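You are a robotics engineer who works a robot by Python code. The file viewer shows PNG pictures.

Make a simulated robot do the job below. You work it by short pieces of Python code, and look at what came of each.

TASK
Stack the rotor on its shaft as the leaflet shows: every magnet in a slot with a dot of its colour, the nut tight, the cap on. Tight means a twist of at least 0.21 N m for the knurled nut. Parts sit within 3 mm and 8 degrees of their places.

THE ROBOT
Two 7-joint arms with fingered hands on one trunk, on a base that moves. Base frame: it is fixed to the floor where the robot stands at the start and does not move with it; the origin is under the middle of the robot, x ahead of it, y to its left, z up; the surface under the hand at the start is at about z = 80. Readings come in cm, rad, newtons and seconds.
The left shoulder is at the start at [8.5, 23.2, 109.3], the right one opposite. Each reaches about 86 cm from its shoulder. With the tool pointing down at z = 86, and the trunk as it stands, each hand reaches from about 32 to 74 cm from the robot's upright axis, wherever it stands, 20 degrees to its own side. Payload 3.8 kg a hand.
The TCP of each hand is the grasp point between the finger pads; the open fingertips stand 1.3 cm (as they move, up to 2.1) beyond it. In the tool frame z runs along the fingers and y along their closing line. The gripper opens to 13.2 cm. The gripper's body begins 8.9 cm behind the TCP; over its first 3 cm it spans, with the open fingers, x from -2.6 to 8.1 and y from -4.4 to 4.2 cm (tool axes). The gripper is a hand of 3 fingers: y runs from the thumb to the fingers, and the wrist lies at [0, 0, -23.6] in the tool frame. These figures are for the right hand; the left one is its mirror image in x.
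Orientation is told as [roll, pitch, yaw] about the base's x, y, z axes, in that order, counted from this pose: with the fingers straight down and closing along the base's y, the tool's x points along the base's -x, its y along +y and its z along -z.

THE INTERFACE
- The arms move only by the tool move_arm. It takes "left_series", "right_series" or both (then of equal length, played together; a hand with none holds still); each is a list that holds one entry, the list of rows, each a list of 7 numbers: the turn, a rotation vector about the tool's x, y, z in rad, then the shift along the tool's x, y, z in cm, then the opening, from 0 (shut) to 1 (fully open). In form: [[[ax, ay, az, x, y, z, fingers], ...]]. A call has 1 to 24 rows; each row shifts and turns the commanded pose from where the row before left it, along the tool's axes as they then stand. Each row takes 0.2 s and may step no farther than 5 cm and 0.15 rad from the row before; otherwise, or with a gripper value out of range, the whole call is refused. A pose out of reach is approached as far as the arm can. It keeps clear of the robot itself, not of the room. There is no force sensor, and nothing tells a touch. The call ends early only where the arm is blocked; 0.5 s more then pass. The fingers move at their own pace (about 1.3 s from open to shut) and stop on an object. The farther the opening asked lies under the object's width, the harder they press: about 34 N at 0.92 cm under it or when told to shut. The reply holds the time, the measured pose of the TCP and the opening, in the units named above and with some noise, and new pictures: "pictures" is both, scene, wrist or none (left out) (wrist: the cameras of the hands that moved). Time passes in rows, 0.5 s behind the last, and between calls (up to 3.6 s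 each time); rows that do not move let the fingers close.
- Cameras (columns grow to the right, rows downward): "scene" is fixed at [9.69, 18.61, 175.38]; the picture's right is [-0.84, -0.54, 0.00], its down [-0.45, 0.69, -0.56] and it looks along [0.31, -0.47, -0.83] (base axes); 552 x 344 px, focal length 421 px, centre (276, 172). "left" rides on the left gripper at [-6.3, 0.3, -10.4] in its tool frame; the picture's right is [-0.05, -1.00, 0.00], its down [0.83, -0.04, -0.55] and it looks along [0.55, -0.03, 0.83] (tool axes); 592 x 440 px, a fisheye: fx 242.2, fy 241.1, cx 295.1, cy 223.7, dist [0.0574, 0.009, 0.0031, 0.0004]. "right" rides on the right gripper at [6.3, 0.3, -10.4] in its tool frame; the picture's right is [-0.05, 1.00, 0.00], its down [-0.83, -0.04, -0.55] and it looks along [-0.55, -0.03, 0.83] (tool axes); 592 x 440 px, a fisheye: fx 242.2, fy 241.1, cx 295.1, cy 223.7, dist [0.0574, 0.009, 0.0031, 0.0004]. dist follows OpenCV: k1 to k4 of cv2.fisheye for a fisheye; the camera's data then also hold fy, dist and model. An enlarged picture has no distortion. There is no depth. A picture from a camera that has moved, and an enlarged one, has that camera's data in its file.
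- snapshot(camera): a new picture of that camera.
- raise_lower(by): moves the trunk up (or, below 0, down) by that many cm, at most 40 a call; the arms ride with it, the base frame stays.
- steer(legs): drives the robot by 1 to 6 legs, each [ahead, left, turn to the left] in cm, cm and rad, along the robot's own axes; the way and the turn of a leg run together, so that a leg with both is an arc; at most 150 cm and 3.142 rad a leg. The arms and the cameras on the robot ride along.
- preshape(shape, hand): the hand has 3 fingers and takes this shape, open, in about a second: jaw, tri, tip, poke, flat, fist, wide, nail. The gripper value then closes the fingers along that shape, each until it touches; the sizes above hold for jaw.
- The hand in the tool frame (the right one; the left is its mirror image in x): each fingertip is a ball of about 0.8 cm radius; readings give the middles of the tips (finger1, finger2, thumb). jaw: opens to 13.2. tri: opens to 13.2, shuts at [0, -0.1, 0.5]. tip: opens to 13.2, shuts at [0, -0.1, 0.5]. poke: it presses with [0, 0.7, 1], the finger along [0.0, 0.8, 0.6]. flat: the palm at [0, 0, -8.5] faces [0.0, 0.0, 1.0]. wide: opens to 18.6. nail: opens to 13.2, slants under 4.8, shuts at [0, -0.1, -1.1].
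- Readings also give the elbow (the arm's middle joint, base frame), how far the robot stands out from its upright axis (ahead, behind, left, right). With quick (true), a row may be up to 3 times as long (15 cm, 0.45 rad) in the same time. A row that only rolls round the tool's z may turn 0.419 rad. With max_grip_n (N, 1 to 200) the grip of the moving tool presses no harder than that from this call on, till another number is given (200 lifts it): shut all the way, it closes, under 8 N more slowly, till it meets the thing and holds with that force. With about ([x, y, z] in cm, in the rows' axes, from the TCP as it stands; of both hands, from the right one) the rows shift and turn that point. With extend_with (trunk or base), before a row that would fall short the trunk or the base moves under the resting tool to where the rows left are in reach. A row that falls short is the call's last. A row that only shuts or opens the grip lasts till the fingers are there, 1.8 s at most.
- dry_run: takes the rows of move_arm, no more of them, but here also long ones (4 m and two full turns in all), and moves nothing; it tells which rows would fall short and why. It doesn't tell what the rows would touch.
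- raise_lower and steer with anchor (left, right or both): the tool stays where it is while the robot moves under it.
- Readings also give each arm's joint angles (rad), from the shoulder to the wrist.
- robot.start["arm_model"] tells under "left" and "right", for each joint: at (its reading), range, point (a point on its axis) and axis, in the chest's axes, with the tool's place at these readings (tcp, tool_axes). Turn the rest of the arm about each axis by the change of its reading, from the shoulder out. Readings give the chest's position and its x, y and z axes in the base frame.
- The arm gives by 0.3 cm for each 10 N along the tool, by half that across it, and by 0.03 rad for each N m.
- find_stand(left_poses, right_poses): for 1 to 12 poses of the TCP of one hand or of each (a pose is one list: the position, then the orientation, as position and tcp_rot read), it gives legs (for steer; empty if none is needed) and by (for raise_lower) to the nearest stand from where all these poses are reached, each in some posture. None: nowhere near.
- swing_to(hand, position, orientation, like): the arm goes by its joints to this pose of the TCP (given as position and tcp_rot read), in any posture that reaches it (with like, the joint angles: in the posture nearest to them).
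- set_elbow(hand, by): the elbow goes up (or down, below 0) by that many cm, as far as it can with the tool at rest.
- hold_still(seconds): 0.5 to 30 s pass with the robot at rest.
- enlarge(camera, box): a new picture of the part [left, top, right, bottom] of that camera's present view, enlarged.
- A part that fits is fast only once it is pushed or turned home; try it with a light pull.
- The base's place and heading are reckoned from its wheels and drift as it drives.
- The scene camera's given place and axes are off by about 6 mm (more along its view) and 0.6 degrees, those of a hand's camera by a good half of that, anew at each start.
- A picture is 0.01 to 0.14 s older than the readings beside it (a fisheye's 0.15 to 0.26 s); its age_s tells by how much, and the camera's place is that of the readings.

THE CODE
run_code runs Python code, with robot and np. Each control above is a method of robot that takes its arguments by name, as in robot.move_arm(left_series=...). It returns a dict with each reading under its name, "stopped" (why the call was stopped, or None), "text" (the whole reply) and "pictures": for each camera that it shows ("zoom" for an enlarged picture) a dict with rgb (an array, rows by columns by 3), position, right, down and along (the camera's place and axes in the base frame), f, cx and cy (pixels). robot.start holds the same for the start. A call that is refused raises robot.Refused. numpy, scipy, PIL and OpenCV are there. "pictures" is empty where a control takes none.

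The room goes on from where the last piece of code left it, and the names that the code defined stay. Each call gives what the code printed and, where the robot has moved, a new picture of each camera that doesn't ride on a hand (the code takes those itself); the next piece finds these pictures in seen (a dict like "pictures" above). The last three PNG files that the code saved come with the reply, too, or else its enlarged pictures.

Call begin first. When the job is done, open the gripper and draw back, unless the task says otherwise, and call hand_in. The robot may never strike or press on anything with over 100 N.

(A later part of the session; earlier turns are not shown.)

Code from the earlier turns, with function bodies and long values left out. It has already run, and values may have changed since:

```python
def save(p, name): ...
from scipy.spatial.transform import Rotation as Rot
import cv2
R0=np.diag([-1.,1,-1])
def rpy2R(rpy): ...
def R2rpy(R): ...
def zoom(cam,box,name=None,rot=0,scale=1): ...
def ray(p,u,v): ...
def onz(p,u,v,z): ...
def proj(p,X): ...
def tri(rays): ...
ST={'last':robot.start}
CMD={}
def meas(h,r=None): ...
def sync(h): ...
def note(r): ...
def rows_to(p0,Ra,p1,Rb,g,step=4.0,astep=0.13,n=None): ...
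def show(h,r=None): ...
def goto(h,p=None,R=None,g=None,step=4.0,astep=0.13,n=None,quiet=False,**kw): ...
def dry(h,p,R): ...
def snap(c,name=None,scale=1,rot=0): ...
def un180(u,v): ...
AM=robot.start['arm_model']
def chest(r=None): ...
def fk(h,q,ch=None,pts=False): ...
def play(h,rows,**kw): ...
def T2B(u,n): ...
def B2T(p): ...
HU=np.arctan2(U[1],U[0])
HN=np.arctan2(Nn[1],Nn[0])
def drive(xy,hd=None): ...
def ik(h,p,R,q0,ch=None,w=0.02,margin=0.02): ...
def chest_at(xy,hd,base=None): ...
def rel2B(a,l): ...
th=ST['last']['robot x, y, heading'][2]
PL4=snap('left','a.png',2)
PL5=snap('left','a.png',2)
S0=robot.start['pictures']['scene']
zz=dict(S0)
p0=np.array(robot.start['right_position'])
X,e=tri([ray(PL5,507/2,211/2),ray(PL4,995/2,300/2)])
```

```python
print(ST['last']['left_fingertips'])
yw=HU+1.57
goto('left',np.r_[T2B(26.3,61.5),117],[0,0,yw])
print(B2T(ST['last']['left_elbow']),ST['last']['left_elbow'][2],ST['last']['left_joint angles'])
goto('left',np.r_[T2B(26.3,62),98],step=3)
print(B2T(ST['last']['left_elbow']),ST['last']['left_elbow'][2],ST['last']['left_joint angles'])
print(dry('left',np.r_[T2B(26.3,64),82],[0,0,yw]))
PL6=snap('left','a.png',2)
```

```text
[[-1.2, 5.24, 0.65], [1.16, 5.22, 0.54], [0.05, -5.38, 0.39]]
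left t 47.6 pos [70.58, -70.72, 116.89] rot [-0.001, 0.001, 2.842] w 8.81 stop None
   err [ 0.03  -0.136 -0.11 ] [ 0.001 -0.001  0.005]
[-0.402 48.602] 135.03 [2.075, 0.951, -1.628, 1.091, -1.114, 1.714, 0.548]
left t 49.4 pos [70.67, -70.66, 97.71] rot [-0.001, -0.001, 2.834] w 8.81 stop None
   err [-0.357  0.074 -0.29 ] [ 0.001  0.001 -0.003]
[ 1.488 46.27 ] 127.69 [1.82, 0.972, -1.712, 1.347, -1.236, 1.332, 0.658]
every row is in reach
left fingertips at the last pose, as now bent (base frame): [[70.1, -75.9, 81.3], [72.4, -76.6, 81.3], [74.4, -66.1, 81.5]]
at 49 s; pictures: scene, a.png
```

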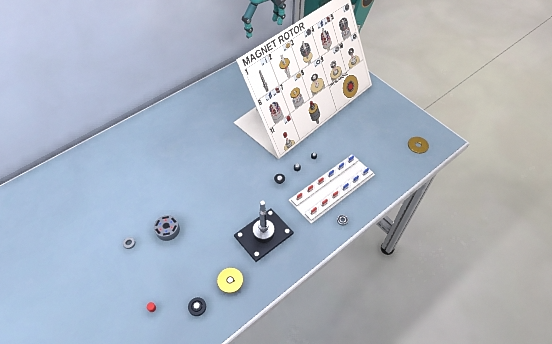

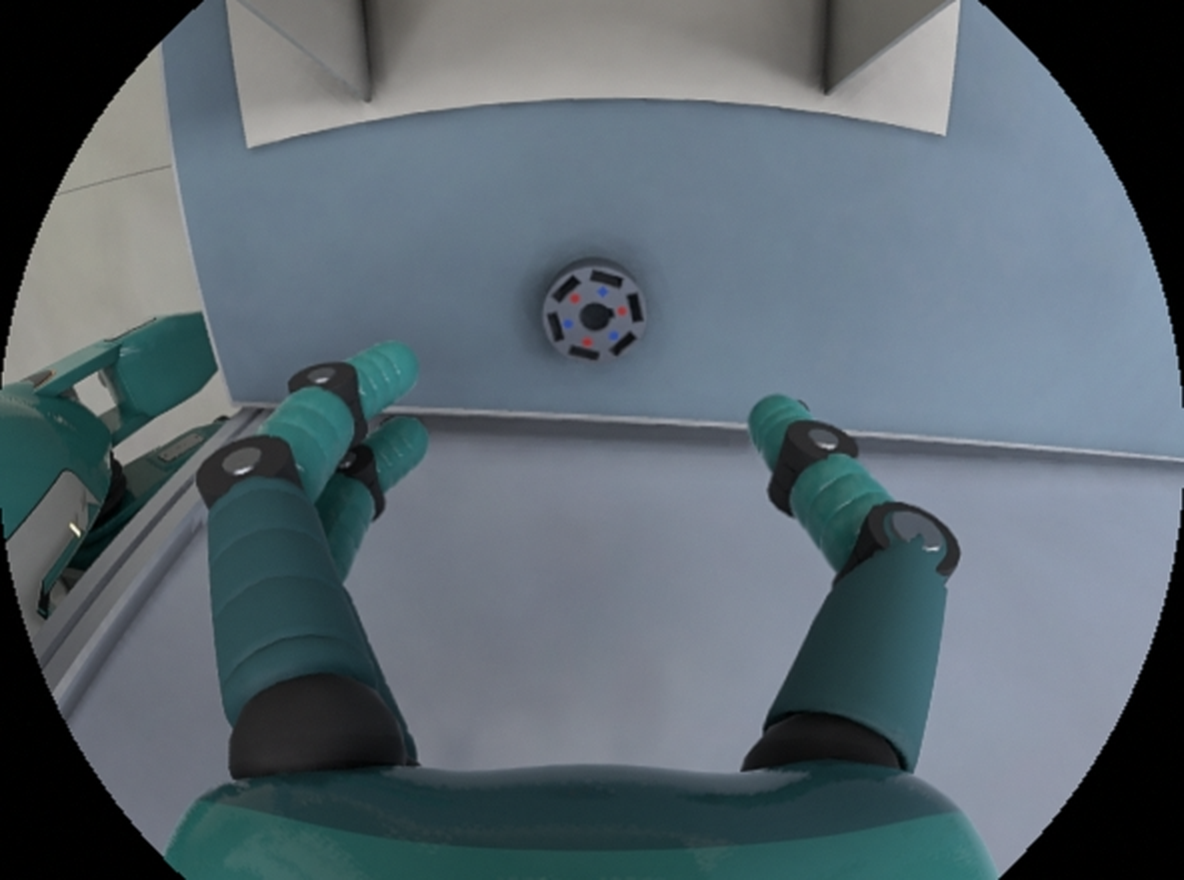

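```python
r=note(robot.set_elbow(hand='left',by=5)); print(B2T(r['left_elbow']),r['left_elbow'][2]); show('left')
X,e=tri([ray(PL5,747/2,345/2),ray(PL4,941/2,375/2),ray(PL6,595/2,317/2)]);print(X,B2T(X),e)
goto('left',np.r_[T2B(26.3,63.5),89],step=3)
print(B2T(ST['last']['left_elbow']),ST['last']['left_elbow'][2],ST['last']['left_joint angles'])
PL7=snap('left','a.png',2)
ZL7=zoom('left',[240,100,360,220],'b.png',0,2)
```

```text
[ 1.526 49.57 ] 132.75
left t 50.7 pos [70.69, -70.64, 97.68] rot [-0.003, 0.001, 2.833] w 8.81 stop None
[ 73.149 -71.094  81.781] [26.591 64.132] [0.041, 0.119, 0.121]
left t 51.9 pos [72.16, -71.11, 88.94] rot [-0.003, 0.001, 2.834] w 8.81 stop None
   err [-0.298  0.072 -0.06 ] [ 0.003 -0.002 -0.003]
[ 3.845 51.453] 128.16 [1.932, 0.791, -2.185, 1.319, -0.956, 0.958, 0.583]
at 52 s; pictures: scene, a.png, b.png
```

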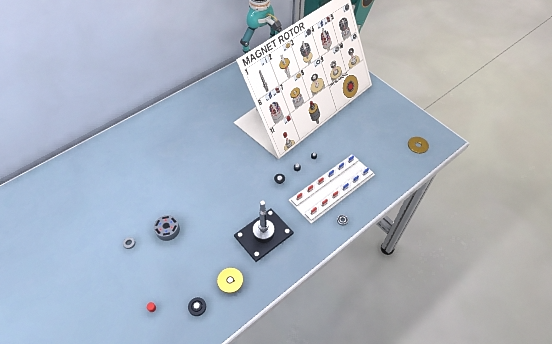

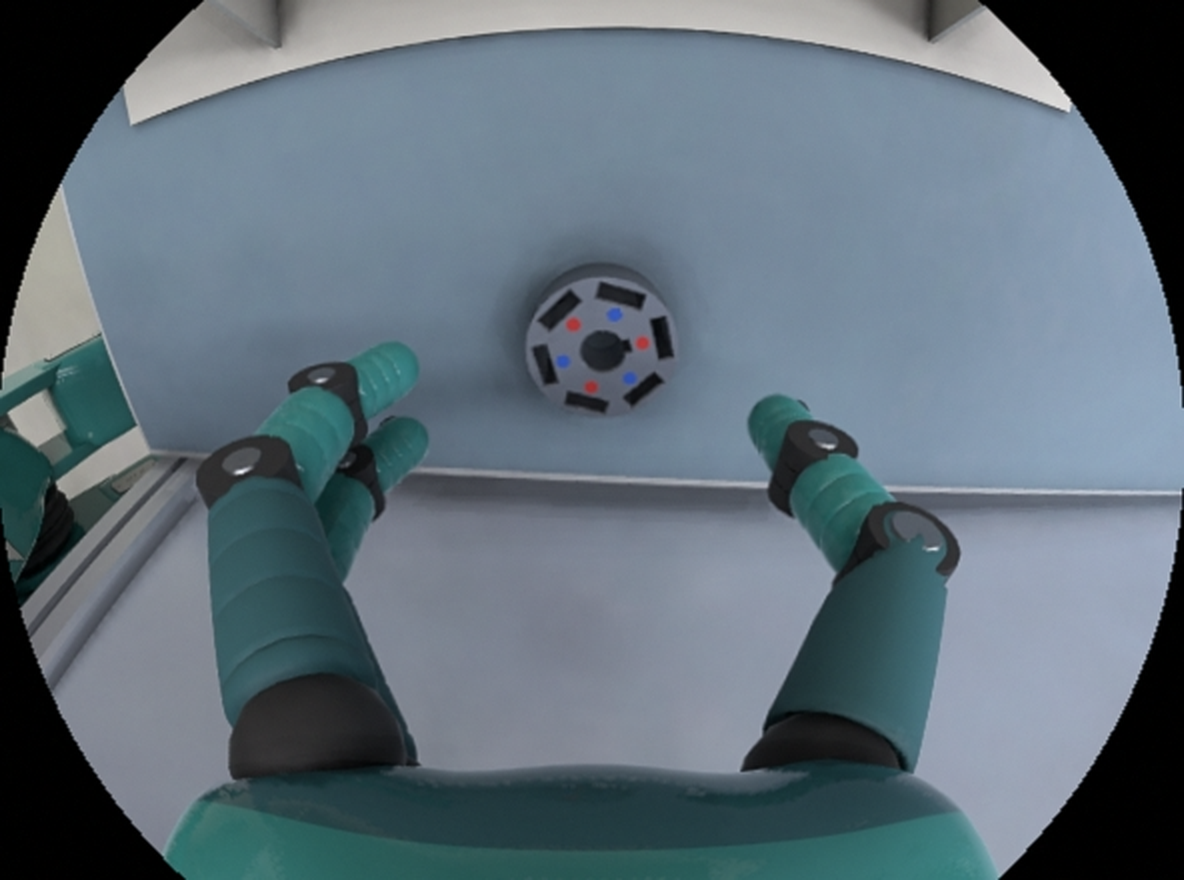

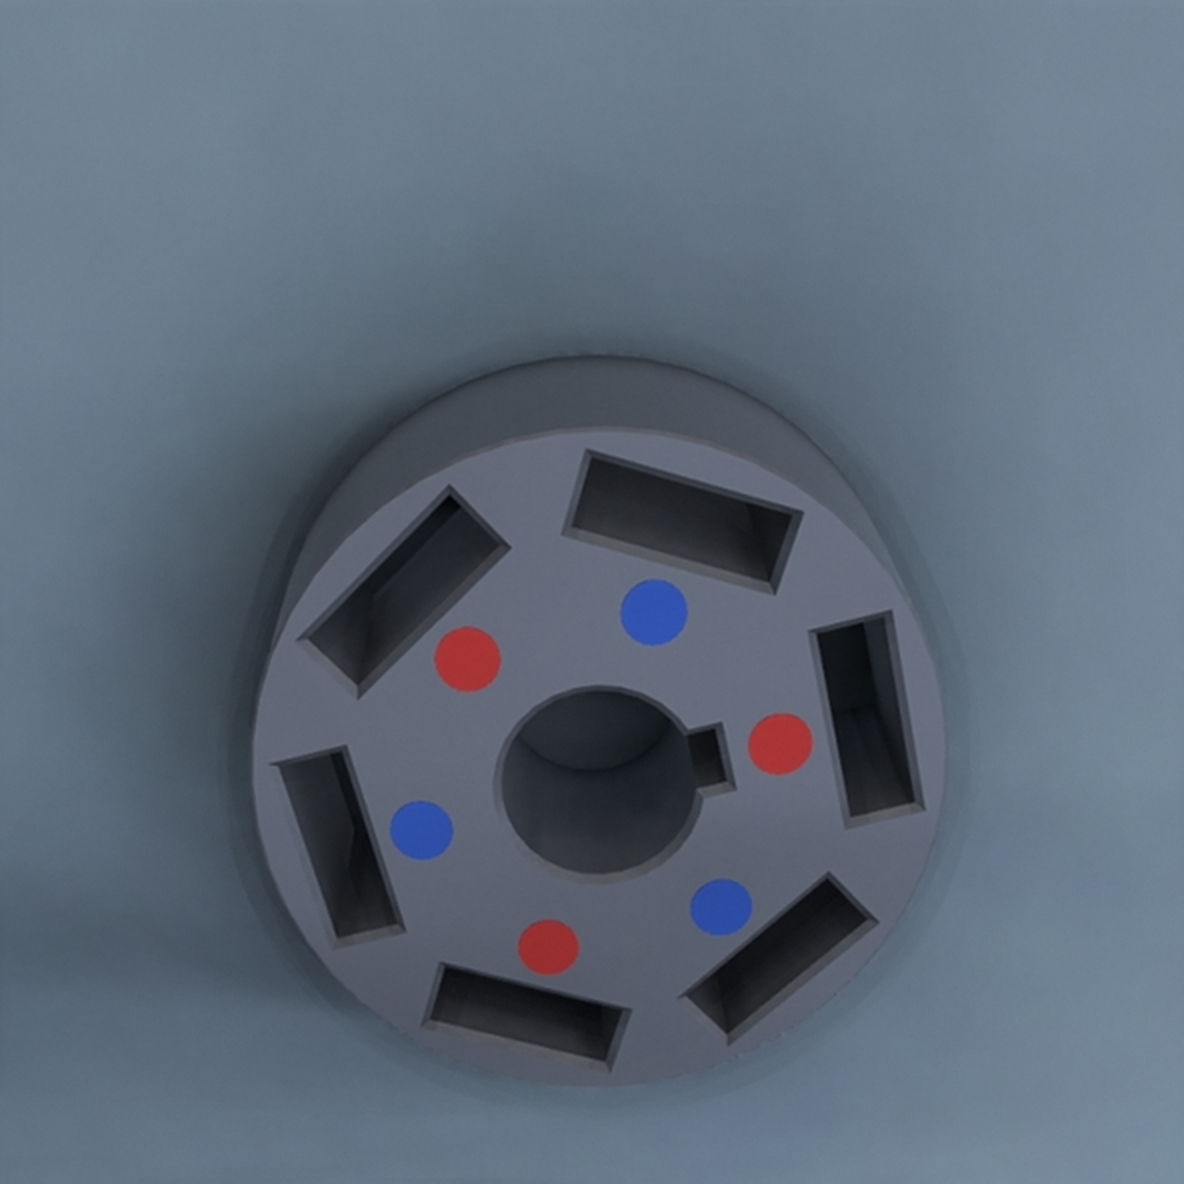

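```python
def blobs(p,color,amin=10):
    im=np.asarray(p['rgb']).astype(float); r,g,b=im[...,0],im[...,1],im[...,2]
    s=(r-(g+b)/2)/(r+g+b+1)*3 if color=='r' else (b-(g+r)/2)/(r+g+b+1)*3
    thr=0.45 if color=='r' else 0.55
    n,lab,st,c=cv2.connectedComponentsWithStats((s>thr).astype(np.uint8))
    return [(c[i][0],c[i][1],st[i][4]) for i in range(1,n) if st[i][4]>=amin]
print(blobs(ZL7,'r'),blobs(ZL7,'b'))
d7=np.array(blobs(ZL7,'r')+blobs(ZL7,'b'))[:,:2]
for z in [81.8,82.0,82.2,82.4]:
    P=np.array([onz(ZL7,*d,z) for d in d7]); c=P.mean(0)
    print(z,c,np.linalg.norm(P-c,axis=1),proj(PL6,c)*2,proj(PL5,c)*2, np.linalg.norm(onz(ZL7,252/2,760/2,z)-onz(ZL7,946/2,745/2,z)))
d6=[b for b in blobs(PL6,'r',4)+blobs(PL6,'b',4)];print(np.mean(d6,0)*2,len(d6))
```

```text
[(np.float64(233.34140435835351), np.float64(329.20217917675546), np.int32(826)), (np.float64(389.6968911917098), np.float64(371.45336787564764), np.int32(772)), (np.float64(273.7101669195751), np.float64(473.3080424886191), np.int32(659))] [(np.float64(225.2), np.float64(250.86666666666667), np.int32(15)), (np.float64(326.60435779816515), np.float64(305.8142201834862), np.int32(872)), (np.float64(210.23601637107777), np.float64(414.73533424283767), np.int32(733)), (np.float64(360.1463768115942), np.float64(453.3289855072464), np.int32(690))]
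81.8 [ 72.726 -71.092  81.8  ] [1.221 1.712 1.889 2.315 1.327 1.553 1.953] [592.507 312.278] [747.11  341.522] 5.91581580900332
82.0 [ 72.649 -71.076  82.   ] [1.207 1.692 1.867 2.288 1.312 1.535 1.931] [592.459 312.026] [747.741 341.526] 5.848051595841779
82.2 [ 72.572 -71.059  82.2  ] [1.193 1.673 1.846 2.262 1.297 1.517 1.908] [592.41  311.769] [748.377 341.531] 5.780287382680218
82.4 [ 72.495 -71.042  82.4  ] [1.179 1.653 1.824 2.235 1.282 1.5   1.886] [592.361 311.509] [749.018 341.535] 5.7125231695186764
[617.616 427.097  16.51 ] 412
at 52 s; pictures: none, as the robot has not moved
```

```python
d7=np.array(blobs(ZL7,'r',200)+blobs(ZL7,'b',200))[:,:2]
for z in [81.8,82.0,82.2,82.4]:
    P=np.array([onz(ZL7,*d,z) for d in d7]); c=P.mean(0)
    print(z,c,np.linalg.norm(P-c,axis=1),proj(PL6,c)*2,proj(PL5,c)*2)
c2=np.array([onz(ZL7,*d,82.1) for d in d7]).mean(0)
off=meas('left')[0]-CMD['left'][0]; off[2]=0
goto('left',np.r_[c2[:2],84.5]-off,step=2)
print(B2T(ST['last']['left_elbow']),ST['last']['left_elbow'][2])
PL8=snap('left','a.png',2)
ZL8=zoom('left',[230,110,380,260],'b.png',0,1.5)
d8=np.array(blobs(ZL8,'r',200)+blobs(ZL8,'b',200))[:,:2]; print(d8,d7)
for a,b in zip(d7,d8): print(tri([ray(ZL7,*a),ray(ZL8,*b)]))
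```

```text
81.8 [ 73.104 -71.013  81.8  ] [1.583 1.588 1.586 1.586 1.588 1.582] [595.567 318.087] [748.116 344.601]
82.0 [ 73.023 -70.997  82.   ] [1.565 1.57  1.568 1.568 1.57  1.564] [595.508 317.815] [748.737 344.582]
82.2 [ 72.941 -70.981  82.2  ] [1.546 1.552 1.55  1.55  1.552 1.546] [595.448 317.538] [749.363 344.563]
82.4 [ 72.86  -70.965  82.4  ] [1.528 1.534 1.532 1.531 1.534 1.528] [595.387 317.256] [749.994 344.544]
left t 52.8 pos [73.11, -71.13, 84.34] rot [-0.001, 0.001, 2.833] w 8.81 stop None
   err [-0.17  -0.069 -0.16 ] [ 0.001 -0.001 -0.004]
[ 4.919 52.374] 125.13
[[196.388 268.56 ]
 [358.499 310.912]
 [240.118 411.04 ]
 [293.08  244.801]
 [174.384 353.973]
 [327.966 391.467]] [[233.341 329.202]
 [389.697 371.453]
 [273.71  473.308]
 [326.604 305.814]
 [210.236 414.735]
 [360.146 453.329]]
(array([ 72.867, -72.161,  78.498]), [0.072, 0.072])
(array([ 73.486, -69.315,  80.903]), [0.1, 0.1])
(array([ 75.399, -71.968,  79.982]), [0.094, 0.094])
(array([ 72.615, -70.205,  79.26 ]), [0.094, 0.094])
(array([ 74.135, -72.959,  79.379]), [0.081, 0.081])
(array([ 75.141, -70.181,  80.486]), [0.101, 0.101])
at 53 s; pictures: scene, a.png, b.png
```

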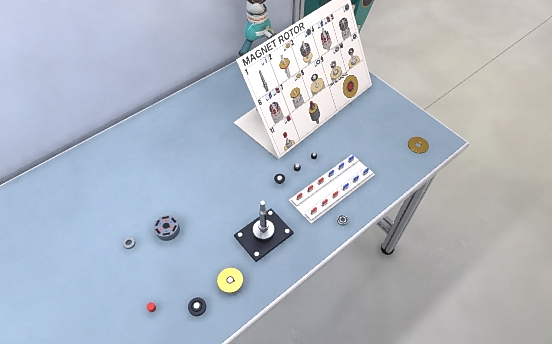

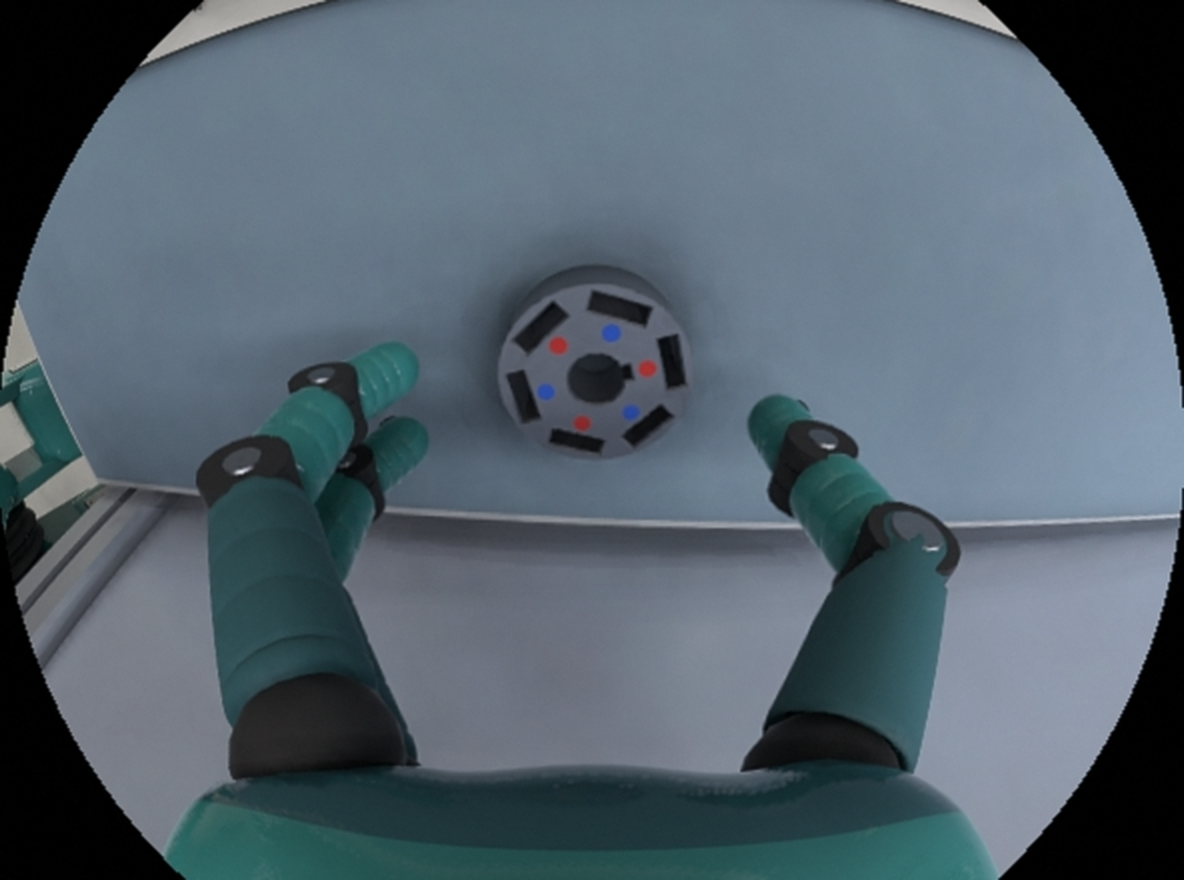

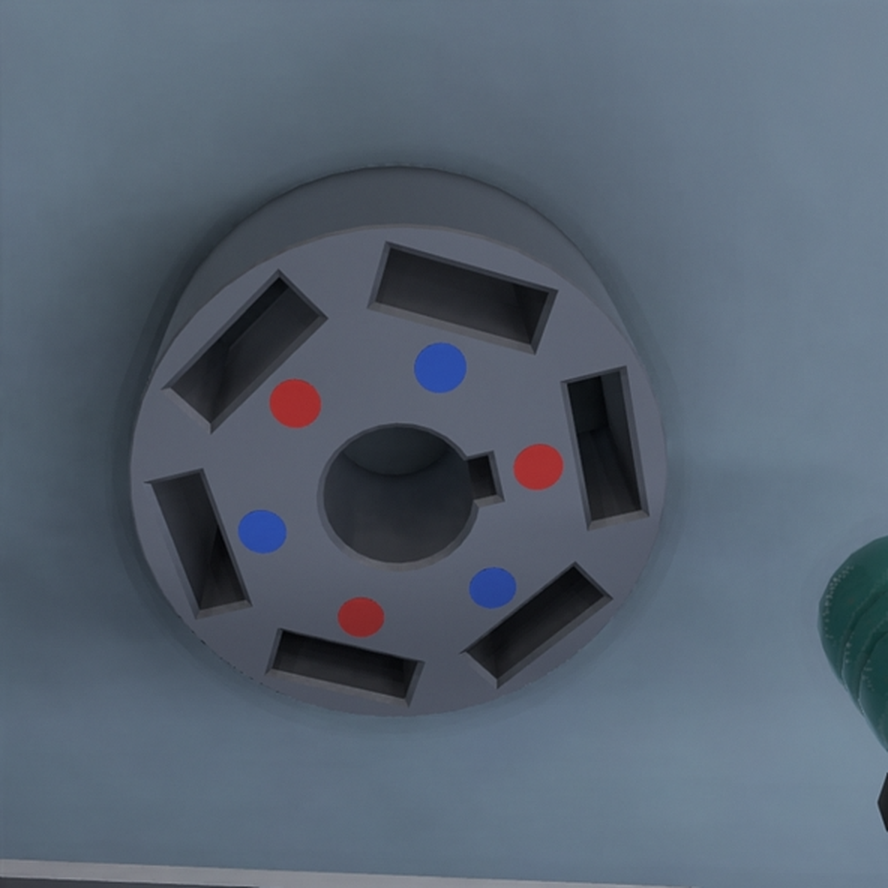

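```python
def hold(s=0.6):
    return note(robot.hold_still(seconds=s))
for i in range(3):
    hold(0.7); show('left')
    ZL8=zoom('left',[230,110,380,260])
    d8=np.array(blobs(ZL8,'r',200)+blobs(ZL8,'b',200))[:,:2]
    print(d8[0],ZL8['position'],ZL8['along'])
for z in [81.4,81.8,82.0,82.2,82.4]:
    P=np.array([onz(ZL8,*d,z) for d in d8]); c=P.mean(0)
    print(z,c,np.linalg.norm(P-c,axis=1))
```

```text
left t 53.5 pos [73.1, -71.16, 84.37] rot [-0.003, 0.001, 2.833] w 8.81 stop None
[190.781 280.818] [ 66.93 -69.35  94.83] [ 0.537 -0.143 -0.831]
left t 54.2 pos [73.09, -71.15, 84.38] rot [-0.003, 0.001, 2.833] w 8.81 stop None
[190.743 280.516] [ 66.92 -69.34  94.84] [ 0.537 -0.143 -0.831]
left t 54.9 pos [73.09, -71.15, 84.38] rot [-0.003, 0.001, 2.833] w 8.81 stop None
[190.946 280.67 ] [ 66.92 -69.34  94.84] [ 0.537 -0.143 -0.831]
81.4 [ 73.48  -70.961  81.4  ] [1.667 1.674 1.672 1.672 1.676 1.663]
81.8 [ 73.284 -70.913  81.8  ] [1.617 1.624 1.623 1.622 1.626 1.614]
82.0 [ 73.187 -70.888  82.   ] [1.592 1.599 1.598 1.597 1.601 1.589]
82.2 [ 73.089 -70.864  82.2  ] [1.568 1.574 1.573 1.572 1.576 1.564]
82.4 [ 72.992 -70.84   82.4  ] [1.543 1.55  1.548 1.548 1.551 1.539]
at 55 s; pictures: scene, 075_zoom.png, 077_zoom.png, 079_zoom.png
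```

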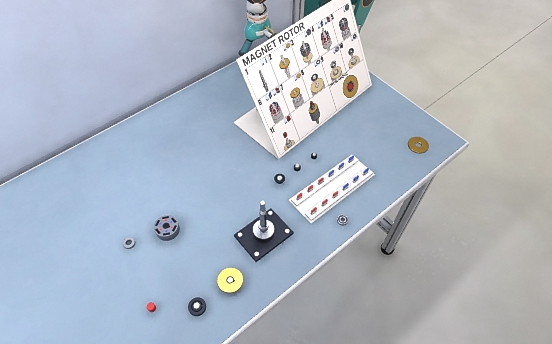

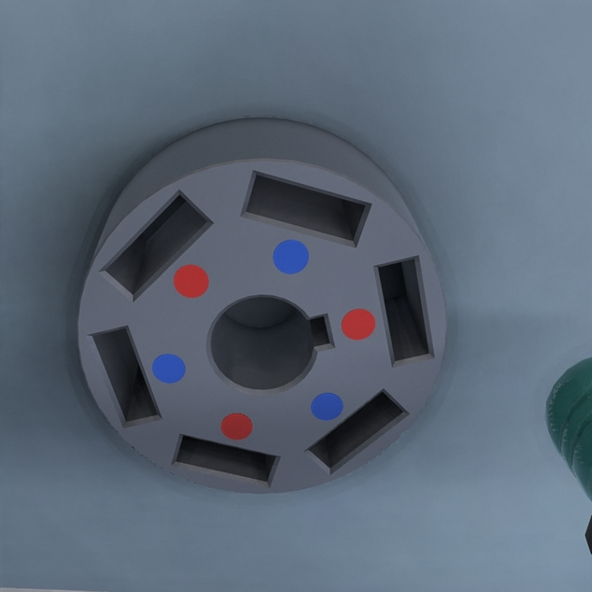

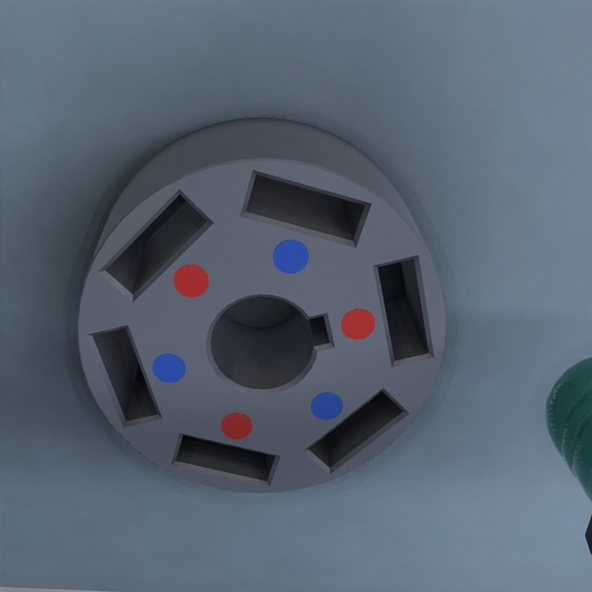

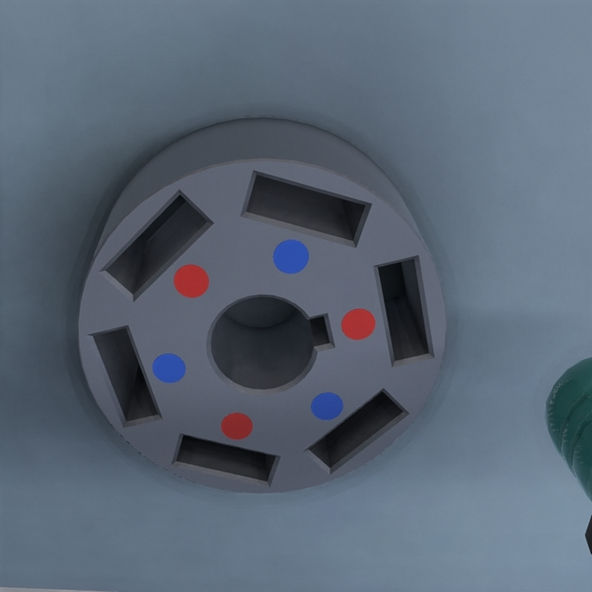

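```python
def settle(h,p=None,R=None,tol=0.03,it=3,wait=0.6,**kw):
    # closed-loop correction of the commanded pose so that the measured pose meets (p,R)
    if R is not None and np.shape(R)==(3,): R=rpy2R(R)
    for i in range(it):
        hold(wait)
        pm,Rm=meas(h); pc,Rc=CMD[h]
        e=(np.array(p)-pm) if p is not None else np.zeros(3)
        dR=(R@Rm.T) if R is not None else np.eye(3)
        ea=np.linalg.norm(Rot.from_matrix(dR).as_rotvec())
        if np.linalg.norm(e)<tol and ea<0.003: return
        if np.linalg.norm(e)>1.0: print('large error, no correction',e); return
        goto(h,pc+e,dR@Rc,quiet=True,**kw)
    hold(wait)
goto('left',[73.0+0.17,-70.85+0.08,82.1],step=1)
hold(); show('left')
r=goto('left',g=0.0,max_grip_n=25)
hold(); show('left'); print(ST['last']['left_fingertips'])
goto('left',CMD['left'][0]+[0,0,3],step=1)
hold()
p=snap('left','a.png',2)
```

```text
left t 55.9 pos [72.94, -70.68, 81.9] rot [-0.001, 0.001, 2.833] w 8.81 stop None
   err [-0.23  0.09 -0.2 ] [ 0.001 -0.001 -0.004]
left t 56.5 pos [72.95, -70.68, 81.93] rot [-0.003, 0.001, 2.833] w 8.81 stop None
left t 58.9 pos [72.93, -70.67, 81.87] rot [-0.001, 0.001, 2.833] w 5.08 stop None
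   err [-0.24  0.1  -0.23] [ 0.001 -0.001 -0.004]
left t 59.5 pos [72.93, -70.67, 81.87] rot [-0.001, 0.001, 2.833] w 5.06 stop None
[[-1.22, 3.2, 0.54], [1.23, 3.29, 0.43], [0.02, -3.43, 0.36]]
left t 60.6 pos [73.08, -70.81, 85.08] rot [-0.001, 0.001, 2.833] w 5.06 stop None
   err [-0.09 -0.04 -0.02] [ 0.001 -0.001 -0.004]
at 61 s; pictures: scene, a.png
```

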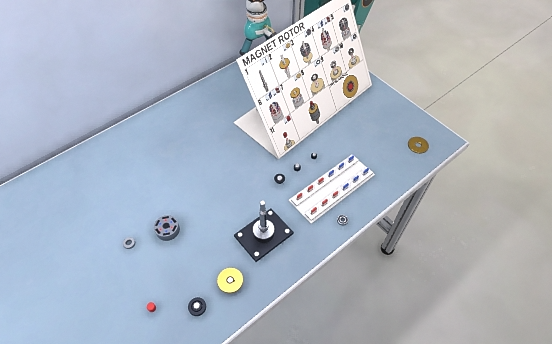

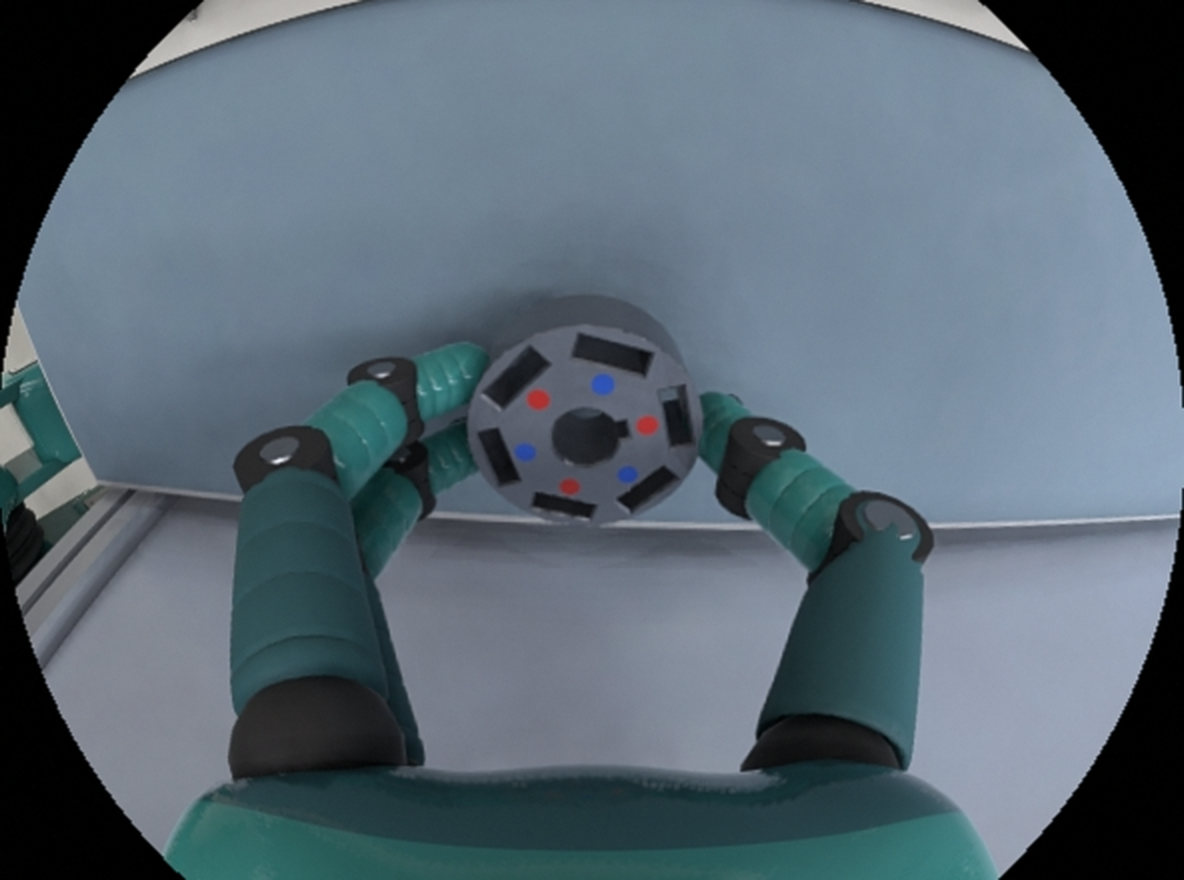

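```python
goto('left',np.r_[T2B(26.3,62),92],step=2.5)
goto('left',np.r_[T2B(26.3,61.5),116],step=3)
print(B2T(ST['last']['left_elbow']),ST['last']['left_elbow'][2])
goto('left',np.r_[T2B(10,56),116],step=3)
drive(T2B(-56,85))
hold()
p=snap('left','a.png',1.5)
```

```text
left t 62.2 pos [70.96, -70.67, 92.17] rot [-0.003, 0.001, 2.833] w 5.06 stop None
   err [-0.067  0.064  0.17 ] [ 0.003 -0.002 -0.004]
left t 64.4 pos [70.44, -70.7, 115.87] rot [-0.001, 0.001, 2.833] w 5.06 stop None
   err [-0.11  -0.116 -0.13 ] [ 0.001 -0.001 -0.004]
[-1.564 50.412] 138.68
left t 66.0 pos [60.1, -84.47, 116.02] rot [-0.005, 0.0, 2.833] w 5.06 stop None
   err [-0.329  0.025  0.02 ] [ 0.005 -0.002 -0.004]
[68.23, -156.13, 1.282] table [-56.028  84.856] None [46.0, 28.0, 54.6, 60.9]
at 69 s; pictures: scene, a.png
```

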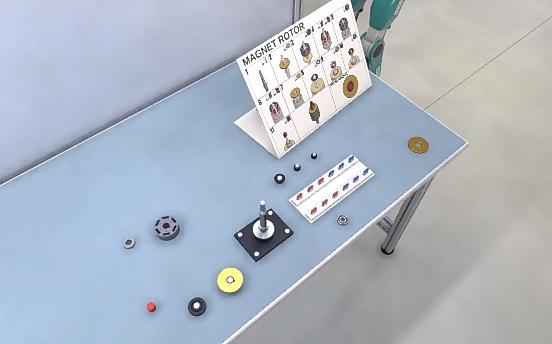

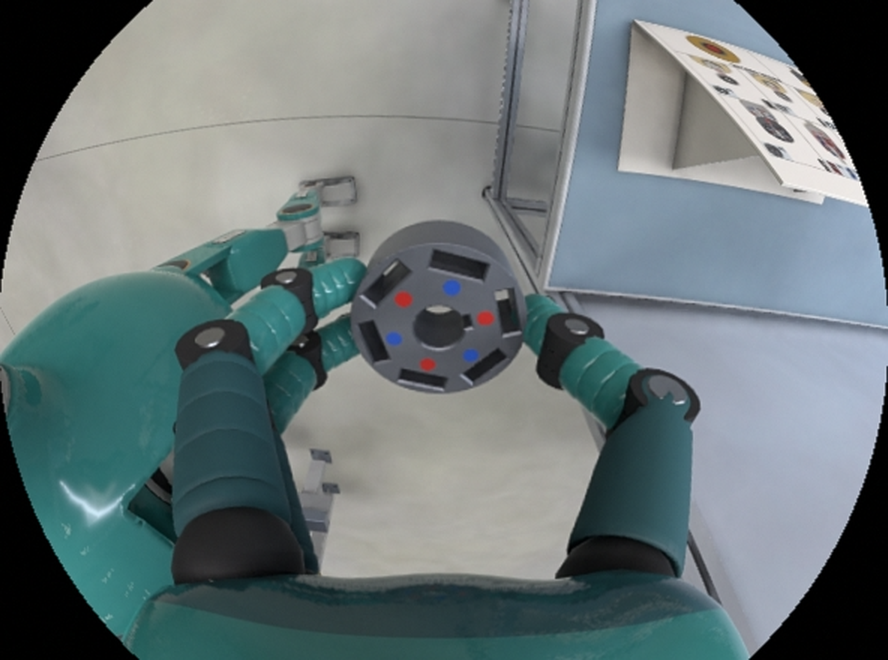

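```python
drive(T2B(-56,-48),HN)
print(ST['last']['chest position'],ST['last']['chest axes'])
x,y,th=ST['last']['robot x, y, heading']
cp,cR=chest(); Rz=Rot.from_euler('z',th).as_matrix()
CHrel=(Rz.T@(cp-np.r_[x,y,0]),Rz.T@cR); print(CHrel)
def chest_at(xy,hd):
    Rz=Rot.from_euler('z',hd).as_matrix()
    return np.r_[xy,0]+Rz@CHrel[0],Rz@CHrel[1]
for (ur,nr) in [(70,-32),(80,-32),(88,-32),(62,-32),(70,-40)]:
    ch=chest_at(T2B(ur,nr),HN)
    s=f'{ur},{nr}: '
    for h in ['right','left']:
        for (u,n,z) in [(65.6,14.5,90),(65.6,14.5,102),(35,9,83)]:
            q,e=ik(h,np.r_[T2B(u,n),z],[0,0,HN+(1.57 if h=='right' else 0)],np.array(robot.start[h+'_joint angles']),ch)
            print(s,h,(u,n,z),q,round(e,2))
```

```text
[-58.34, -116.47, -0.273] table [-56.012 -47.783] None [45.9, 28.0, 54.6, 60.9]
[-59.51, -116.09, 117.95] [[0.9528, -0.2653, -0.1476], [0.2682, 0.9634, -0.0001], [0.1422, -0.0395, 0.989]]
(array([ -1.229,   0.05 , 117.95 ]), array([[ 0.989, -0.001,  0.148],
       [ 0.001,  1.   ,  0.   ],
       [-0.148, -0.   ,  0.989]]))
70,-32:  right (65.6, 14.5, 90) [-1.132  2.546  1.222  2.051 -1.365  0.839  1.138] 16.3
70,-32:  right (65.6, 14.5, 102) [-1.132  2.546  1.481  1.96  -1.238  1.11   1.108] 13.34
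70,-32:  right (35, 9, 83) [ 0.734  1.244 -0.732  1.86  -1.843  1.485  0.705] 0.0
70,-32:  left (65.6, 14.5, 90) [ 1.747  0.408 -1.541  1.353 -1.46   1.326 -0.291] 0.0
70,-32:  left (65.6, 14.5, 102) [ 1.908  0.478 -1.419  1.356 -1.327  1.509 -0.312] 0.0
70,-32:  left (35, 9, 83) [ 1.8   -0.381 -1.571  0.536 -1.414  1.165 -0.315] 7.84
80,-32:  right (65.6, 14.5, 90) [-1.132  2.546  1.139  1.946 -1.323  0.893  0.994] 10.08
80,-32:  right (65.6, 14.5, 102) [-1.132  2.546  1.424  1.834 -1.214  1.224  0.963] 6.93
80,-32:  right (35, 9, 83) [ 0.608  1.368 -0.63   1.689 -1.753  1.401  0.413] 0.0
80,-32:  left (65.6, 14.5, 90) [ 1.811  0.072 -1.538  0.931 -1.393  1.359 -0.373] 0.0
80,-32:  left (65.6, 14.5, 102) [ 1.986  0.144 -1.426  0.938 -1.295  1.534 -0.384] 0.0
80,-32:  left (35, 9, 83) [ 1.835 -0.381 -1.571  0.614 -1.417  1.031 -0.226] 15.22
88,-32:  right (65.6, 14.5, 90) [-1.132  2.546  1.053  1.831 -1.262  0.922  0.834] 5.81
88,-32:  right (65.6, 14.5, 102) [-1.132  2.546  1.357  1.694 -1.185  1.303  0.802] 2.48
88,-32:  right (35, 9, 83) [ 0.559  1.409 -0.584  1.477 -1.684  1.365  0.156] 0.0
88,-32:  left (65.6, 14.5, 90) [ 1.871 -0.371 -1.539  0.191 -1.302  1.424 -0.662] 1.03
88,-32:  left (65.6, 14.5, 102) [ 2.098 -0.298 -1.544  0.191 -1.129  1.593 -0.671] 0.96
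88,-32:  left (35, 9, 83) [ 1.859 -0.381 -1.571  0.658 -1.419  0.93  -0.173] 21.39
62,-32:  right (65.6, 14.5, 90) [-1.132  2.546  1.275  2.112 -1.385  0.789  1.224] 21.78
62,-32:  right (65.6, 14.5, 102) [-1.132  2.546  1.512  2.033 -1.253  1.015  1.194] 18.93
62,-32:  right (35, 9, 83) [ 0.856  1.099 -0.836  1.924 -1.902  1.555  0.915] 0.0
62,-32:  left (65.6, 14.5, 90) [ 1.695  0.638 -1.539  1.562 -1.497  1.313 -0.316] 0.0
62,-32:  left (65.6, 14.5, 102) [ 1.851  0.708 -1.411  1.563 -1.342  1.506 -0.342] 0.0
62,-32:  left (35, 9, 83) [ 1.765 -0.381 -1.571  0.443 -1.41   1.275 -0.416] 2.26
70,-40:  right (65.6, 14.5, 90) [-1.132  2.546  1.206  1.928 -1.322  0.802  1.008] 20.01
70,-40:  right (65.6, 14.5, 102) [-1.132  2.546  1.436  1.837 -1.234  1.046  0.979] 17.15
70,-40:  right (35, 9, 83) [ 0.939  1.088 -0.829  1.515 -1.842  1.506  0.552] 0.0
70,-40:  left (65.6, 14.5, 90) [ 1.74   0.244 -1.525  0.852 -1.406  1.381 -0.633] 0.0
70,-40:  left (65.6, 14.5, 102) [ 1.909  0.308 -1.437  0.856 -1.329  1.563 -0.64 ] 0.0
70,-40:  left (35, 9, 83) [ 1.777 -0.381 -1.571  0.371 -1.4    1.129 -0.482] 10.91
at 85 s; pictures: scene
```

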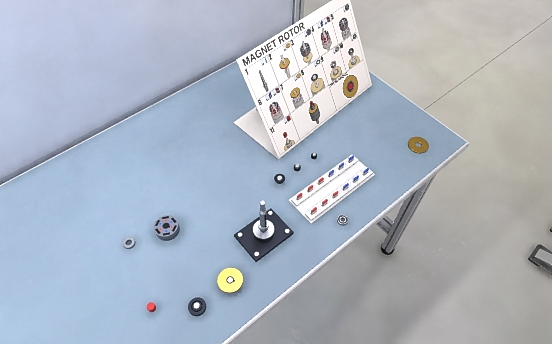

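```python
rng=np.random.default_rng(0)
def ikall(h,p,R,ch,N=25):
    lo,hi=np.array(AM[h]['range']).T; out=[]
    for i in range(N):
        q,e=ik(h,p,R,rng.uniform(lo,hi),ch,w=0.005)
        if e<0.05:
            P=fk(h,q,ch,True)[2]; out.append((q,P[3]))
    return out
ch=chest_at(T2B(75,-32),HN)
for q,el in sorted(ikall('right',np.r_[T2B(65.6,14.5),92],[0,0,HN+1.0],ch,40),key=lambda a:a[0][0]): print(q,B2T(el),round(el[2],1))
```

```text
[ 1.13   0.528 -0.676  1.664 -2.049  1.987  1.64 ] [42.52  -1.156] 104.8
[ 1.13   0.528 -0.676  1.664 -2.049  1.987  1.64 ] [42.52  -1.156] 104.8
[ 1.13   0.528 -0.676  1.664  1.093 -1.987 -1.502] [42.514 -1.156] 104.8
[ 1.13   0.528 -0.676  1.664  1.093 -1.987 -1.502] [42.514 -1.156] 104.8
[ 1.137  0.536 -0.688  1.665  1.105 -1.977 -1.496] [42.346 -1.083] 105.1
[ 1.272  0.67  -0.918  1.671  1.296 -1.785 -1.417] [40.012  0.043] 110.1
[ 1.574  0.805 -1.364  1.68   1.572 -1.444 -1.37 ] [39.143  1.065] 119.4
[ 1.668  0.817 -1.498  1.681 -1.496  1.349  1.768] [39.605  1.141] 122.0
[ 1.887  0.801 -1.805  1.679 -1.314  1.133  1.73 ] [41.76   0.961] 127.6
[ 1.991  0.769 -1.955  1.677 -1.209  1.027  1.691] [43.397  0.685] 130.1
[ 2.1    0.716 -2.116  1.674 -1.074  0.913  1.627] [45.632  0.231] 132.7
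[ 2.352  0.47  -2.546  1.662 -0.477  0.641  1.237] [54.36  -1.986] 137.9
[ 2.352  0.47  -2.546  1.662 -0.477  0.641  1.237] [54.36  -1.986] 137.9
at 85 s; pictures: none, as the robot has not moved
```

```python
drive(T2B(72,-48),HN)
drive(T2B(72,-32))
hold()
PL9=snap('left','a.png',2)
PR9=snap('right','b.png',2,180)
show('left');show('right')
```

```text
[-21.96, 5.66, -0.292] table [ 71.408 -49.57 ] None [45.9, 28.0, 54.6, 60.8]
[-5.05, 0.57, -0.299] table [ 71.605 -31.911] None [45.8, 28.0, 54.6, 60.9]
left t 99.2 pos [40.24, 16.91, 115.88] rot [-0.003, 0.003, 1.255] w 4.96 stop None
right t 99.2 pos [3.34, -56.86, 131.56] rot [0.008, -0.082, -0.735] w 13.18 stop None
at 99 s; pictures: scene, a.png, b.png
```

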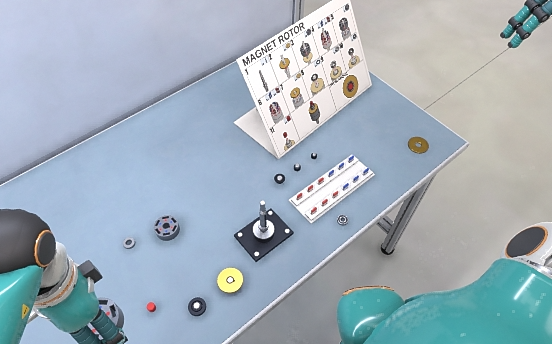

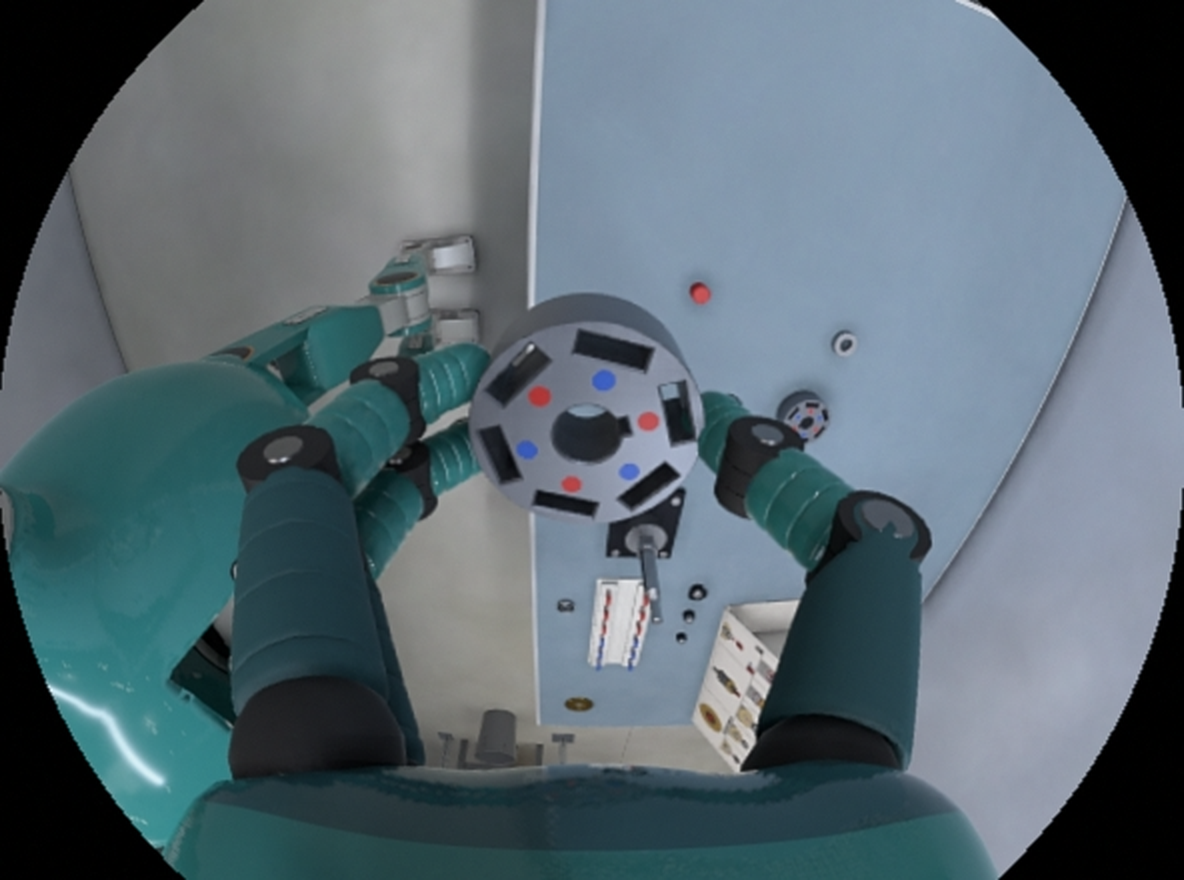

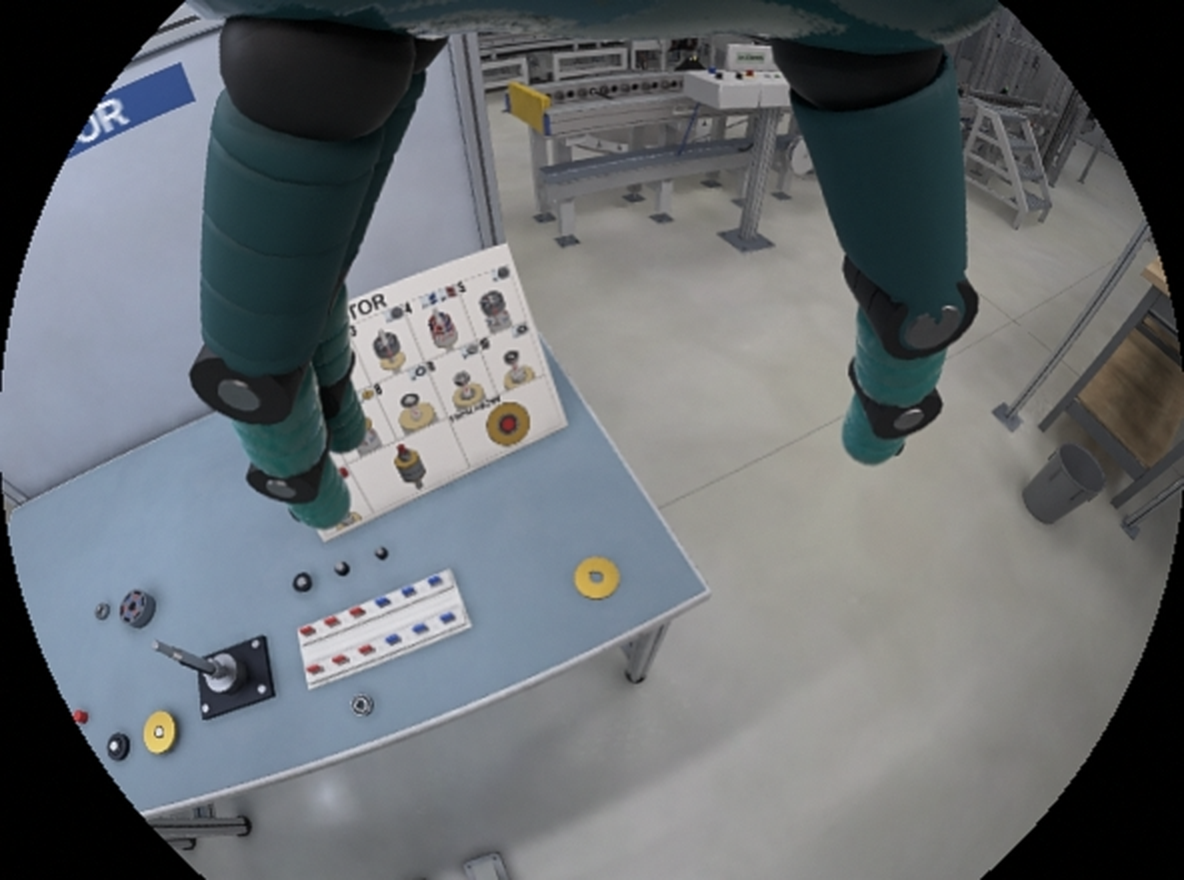

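```python
for n,(u,v),zz in [('core1',(808,423),82.4),('nut',(845,344),81),('cap',(699,293),81.7),('NR',(537,724),80)]:
    print(n,B2T(onz(PL9,u/2,v/2,zz)))
print(dry('left',np.r_[T2B(70,31),100],[0,0,HN-1.57-0.12]))
goto('left',np.r_[T2B(85,26),104],[0,0,HN+0.2])
goto('left',np.r_[T2B(70,31),102],[0,0,HN-1.57-0.12])
print(ST['last']['left_joint angles'],ST['last']['left_elbow'])
hold()
PL10=snap('left','a.png',2)
```

```text
core1 [81.925 31.368]
nut [91.147 33.907]
cap [95.265 16.817]
NR [ 2.004 -1.628]
left hand would fall short: row 9, 10 (row 9: joint 3, 7 at its end (1 is at the shoulder); short by 1.5 cm and 0.105 rad; the last pose is in reach with the trunk moved by -10.0 cm; with extend_with the robot looks for a place from which the rows are in reach)
left fingertips at the last pose, as now bent (base frame): [[57.0, -22.3, 99.4], [58.0, -20.1, 99.4], [51.5, -18.5, 99.5]]
left t 102.1 pos [54.42, -4.08, 103.95] rot [0.0, 0.002, -0.106] w 4.96 stop None
   err [ 0.203 -0.123 -0.05 ] [ 0.     0.002 -0.002]
STOPPED None ['left hand out of reach, approached as far as the arm can: row 11 (row 11: the arm is stretched; short by 1.2 cm and 0.122 rad)']
left t 104.8 pos [54.32, -14.51, 102.5] rot [0.002, 0.002, -1.364] w 4.96 stop None
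   err [-0.185  5.256  0.5  ] [ 0.002 -0.002  0.63 ]
[1.915, 0.155, -1.588, 0.22, -1.211, 1.632, -2.189] [30.6, 3.58, 123.51]
at 105 s; pictures: scene, a.png
```

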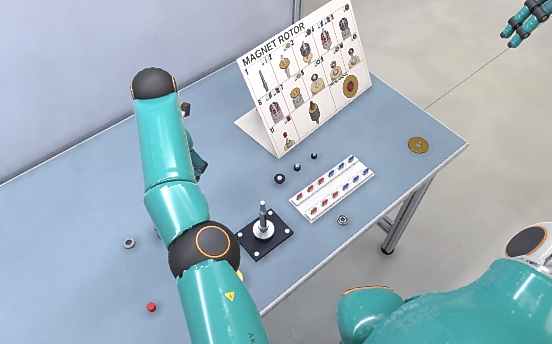

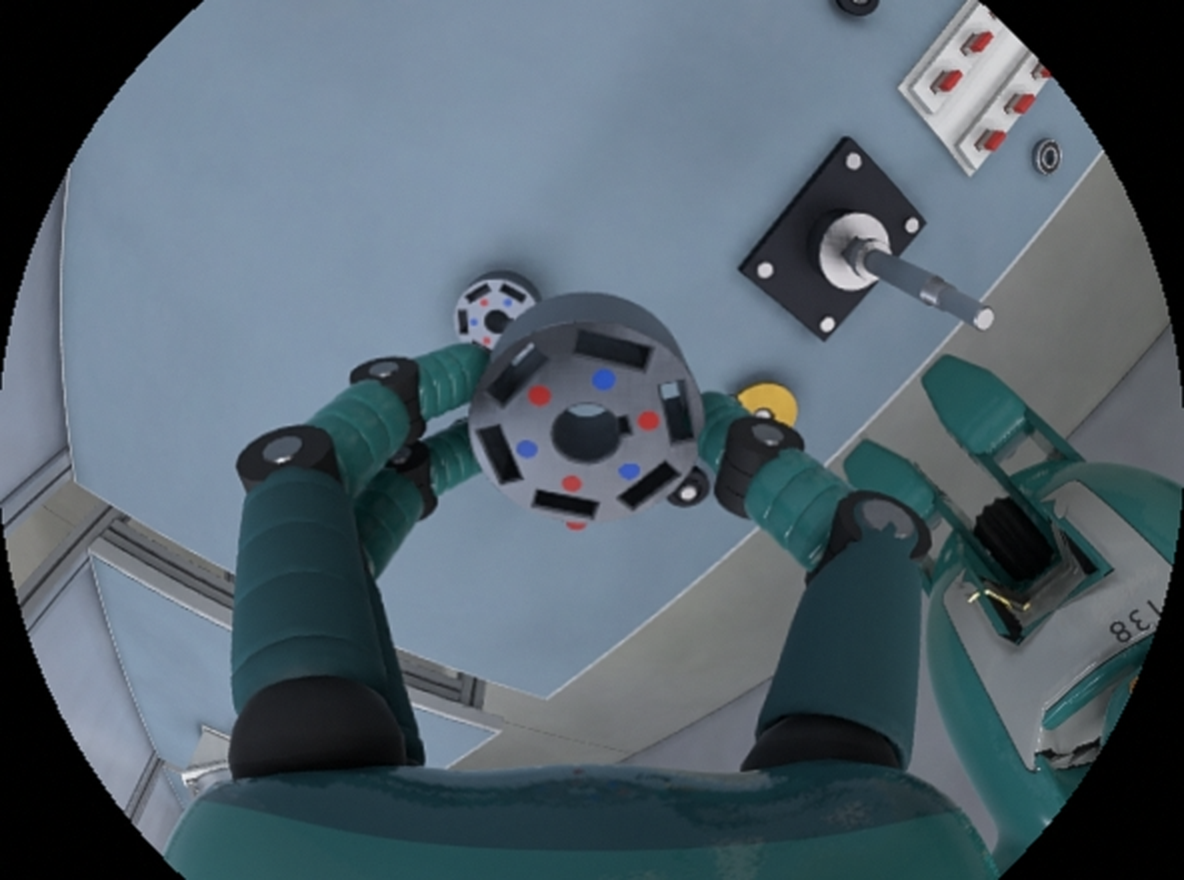

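```python
goto('left',np.r_[T2B(80,24),106])
r=note(robot.raise_lower(by=-10)); print(r['stopped']); sync('left');sync('right')
hold(); show('left');show('right'); print(r['chest position'],r['chest axes'],r['stands out'],r['trunk travel left (down, up)'])
print(dry('left',np.r_[T2B(71,28),82],[0,0,HN-1.57-0.12]))
```

```text
left t 107.2 pos [50.84, -8.04, 106.05] rot [0.001, 0.001, -1.365] w 4.99 stop None
   err [0.026 0.091 0.05 ] [-0.001  0.001 -0.001]
None
left t 109.6 pos [50.95, -8.15, 96.21] rot [-0.004, -0.002, -1.365] w 4.99 stop None
right t 109.6 pos [3.33, -56.9, 121.6] rot [0.003, -0.079, -0.738] w 13.18 stop None
[-1.33, -0.34, 107.68] [[0.8549, -0.2632, -0.4471], [0.2942, 0.9558, -0.0001], [0.4273, -0.1314, 0.8945]] [63.0, 28.0, 38.9, 60.8] [-37.6, 10.5]
every row is in reach
left fingertips at the last pose, as now bent (base frame): [[54.5, -20.3, 81.2], [55.5, -18.1, 81.2], [49.0, -16.5, 81.3]]
at 110 s; pictures: scene
```

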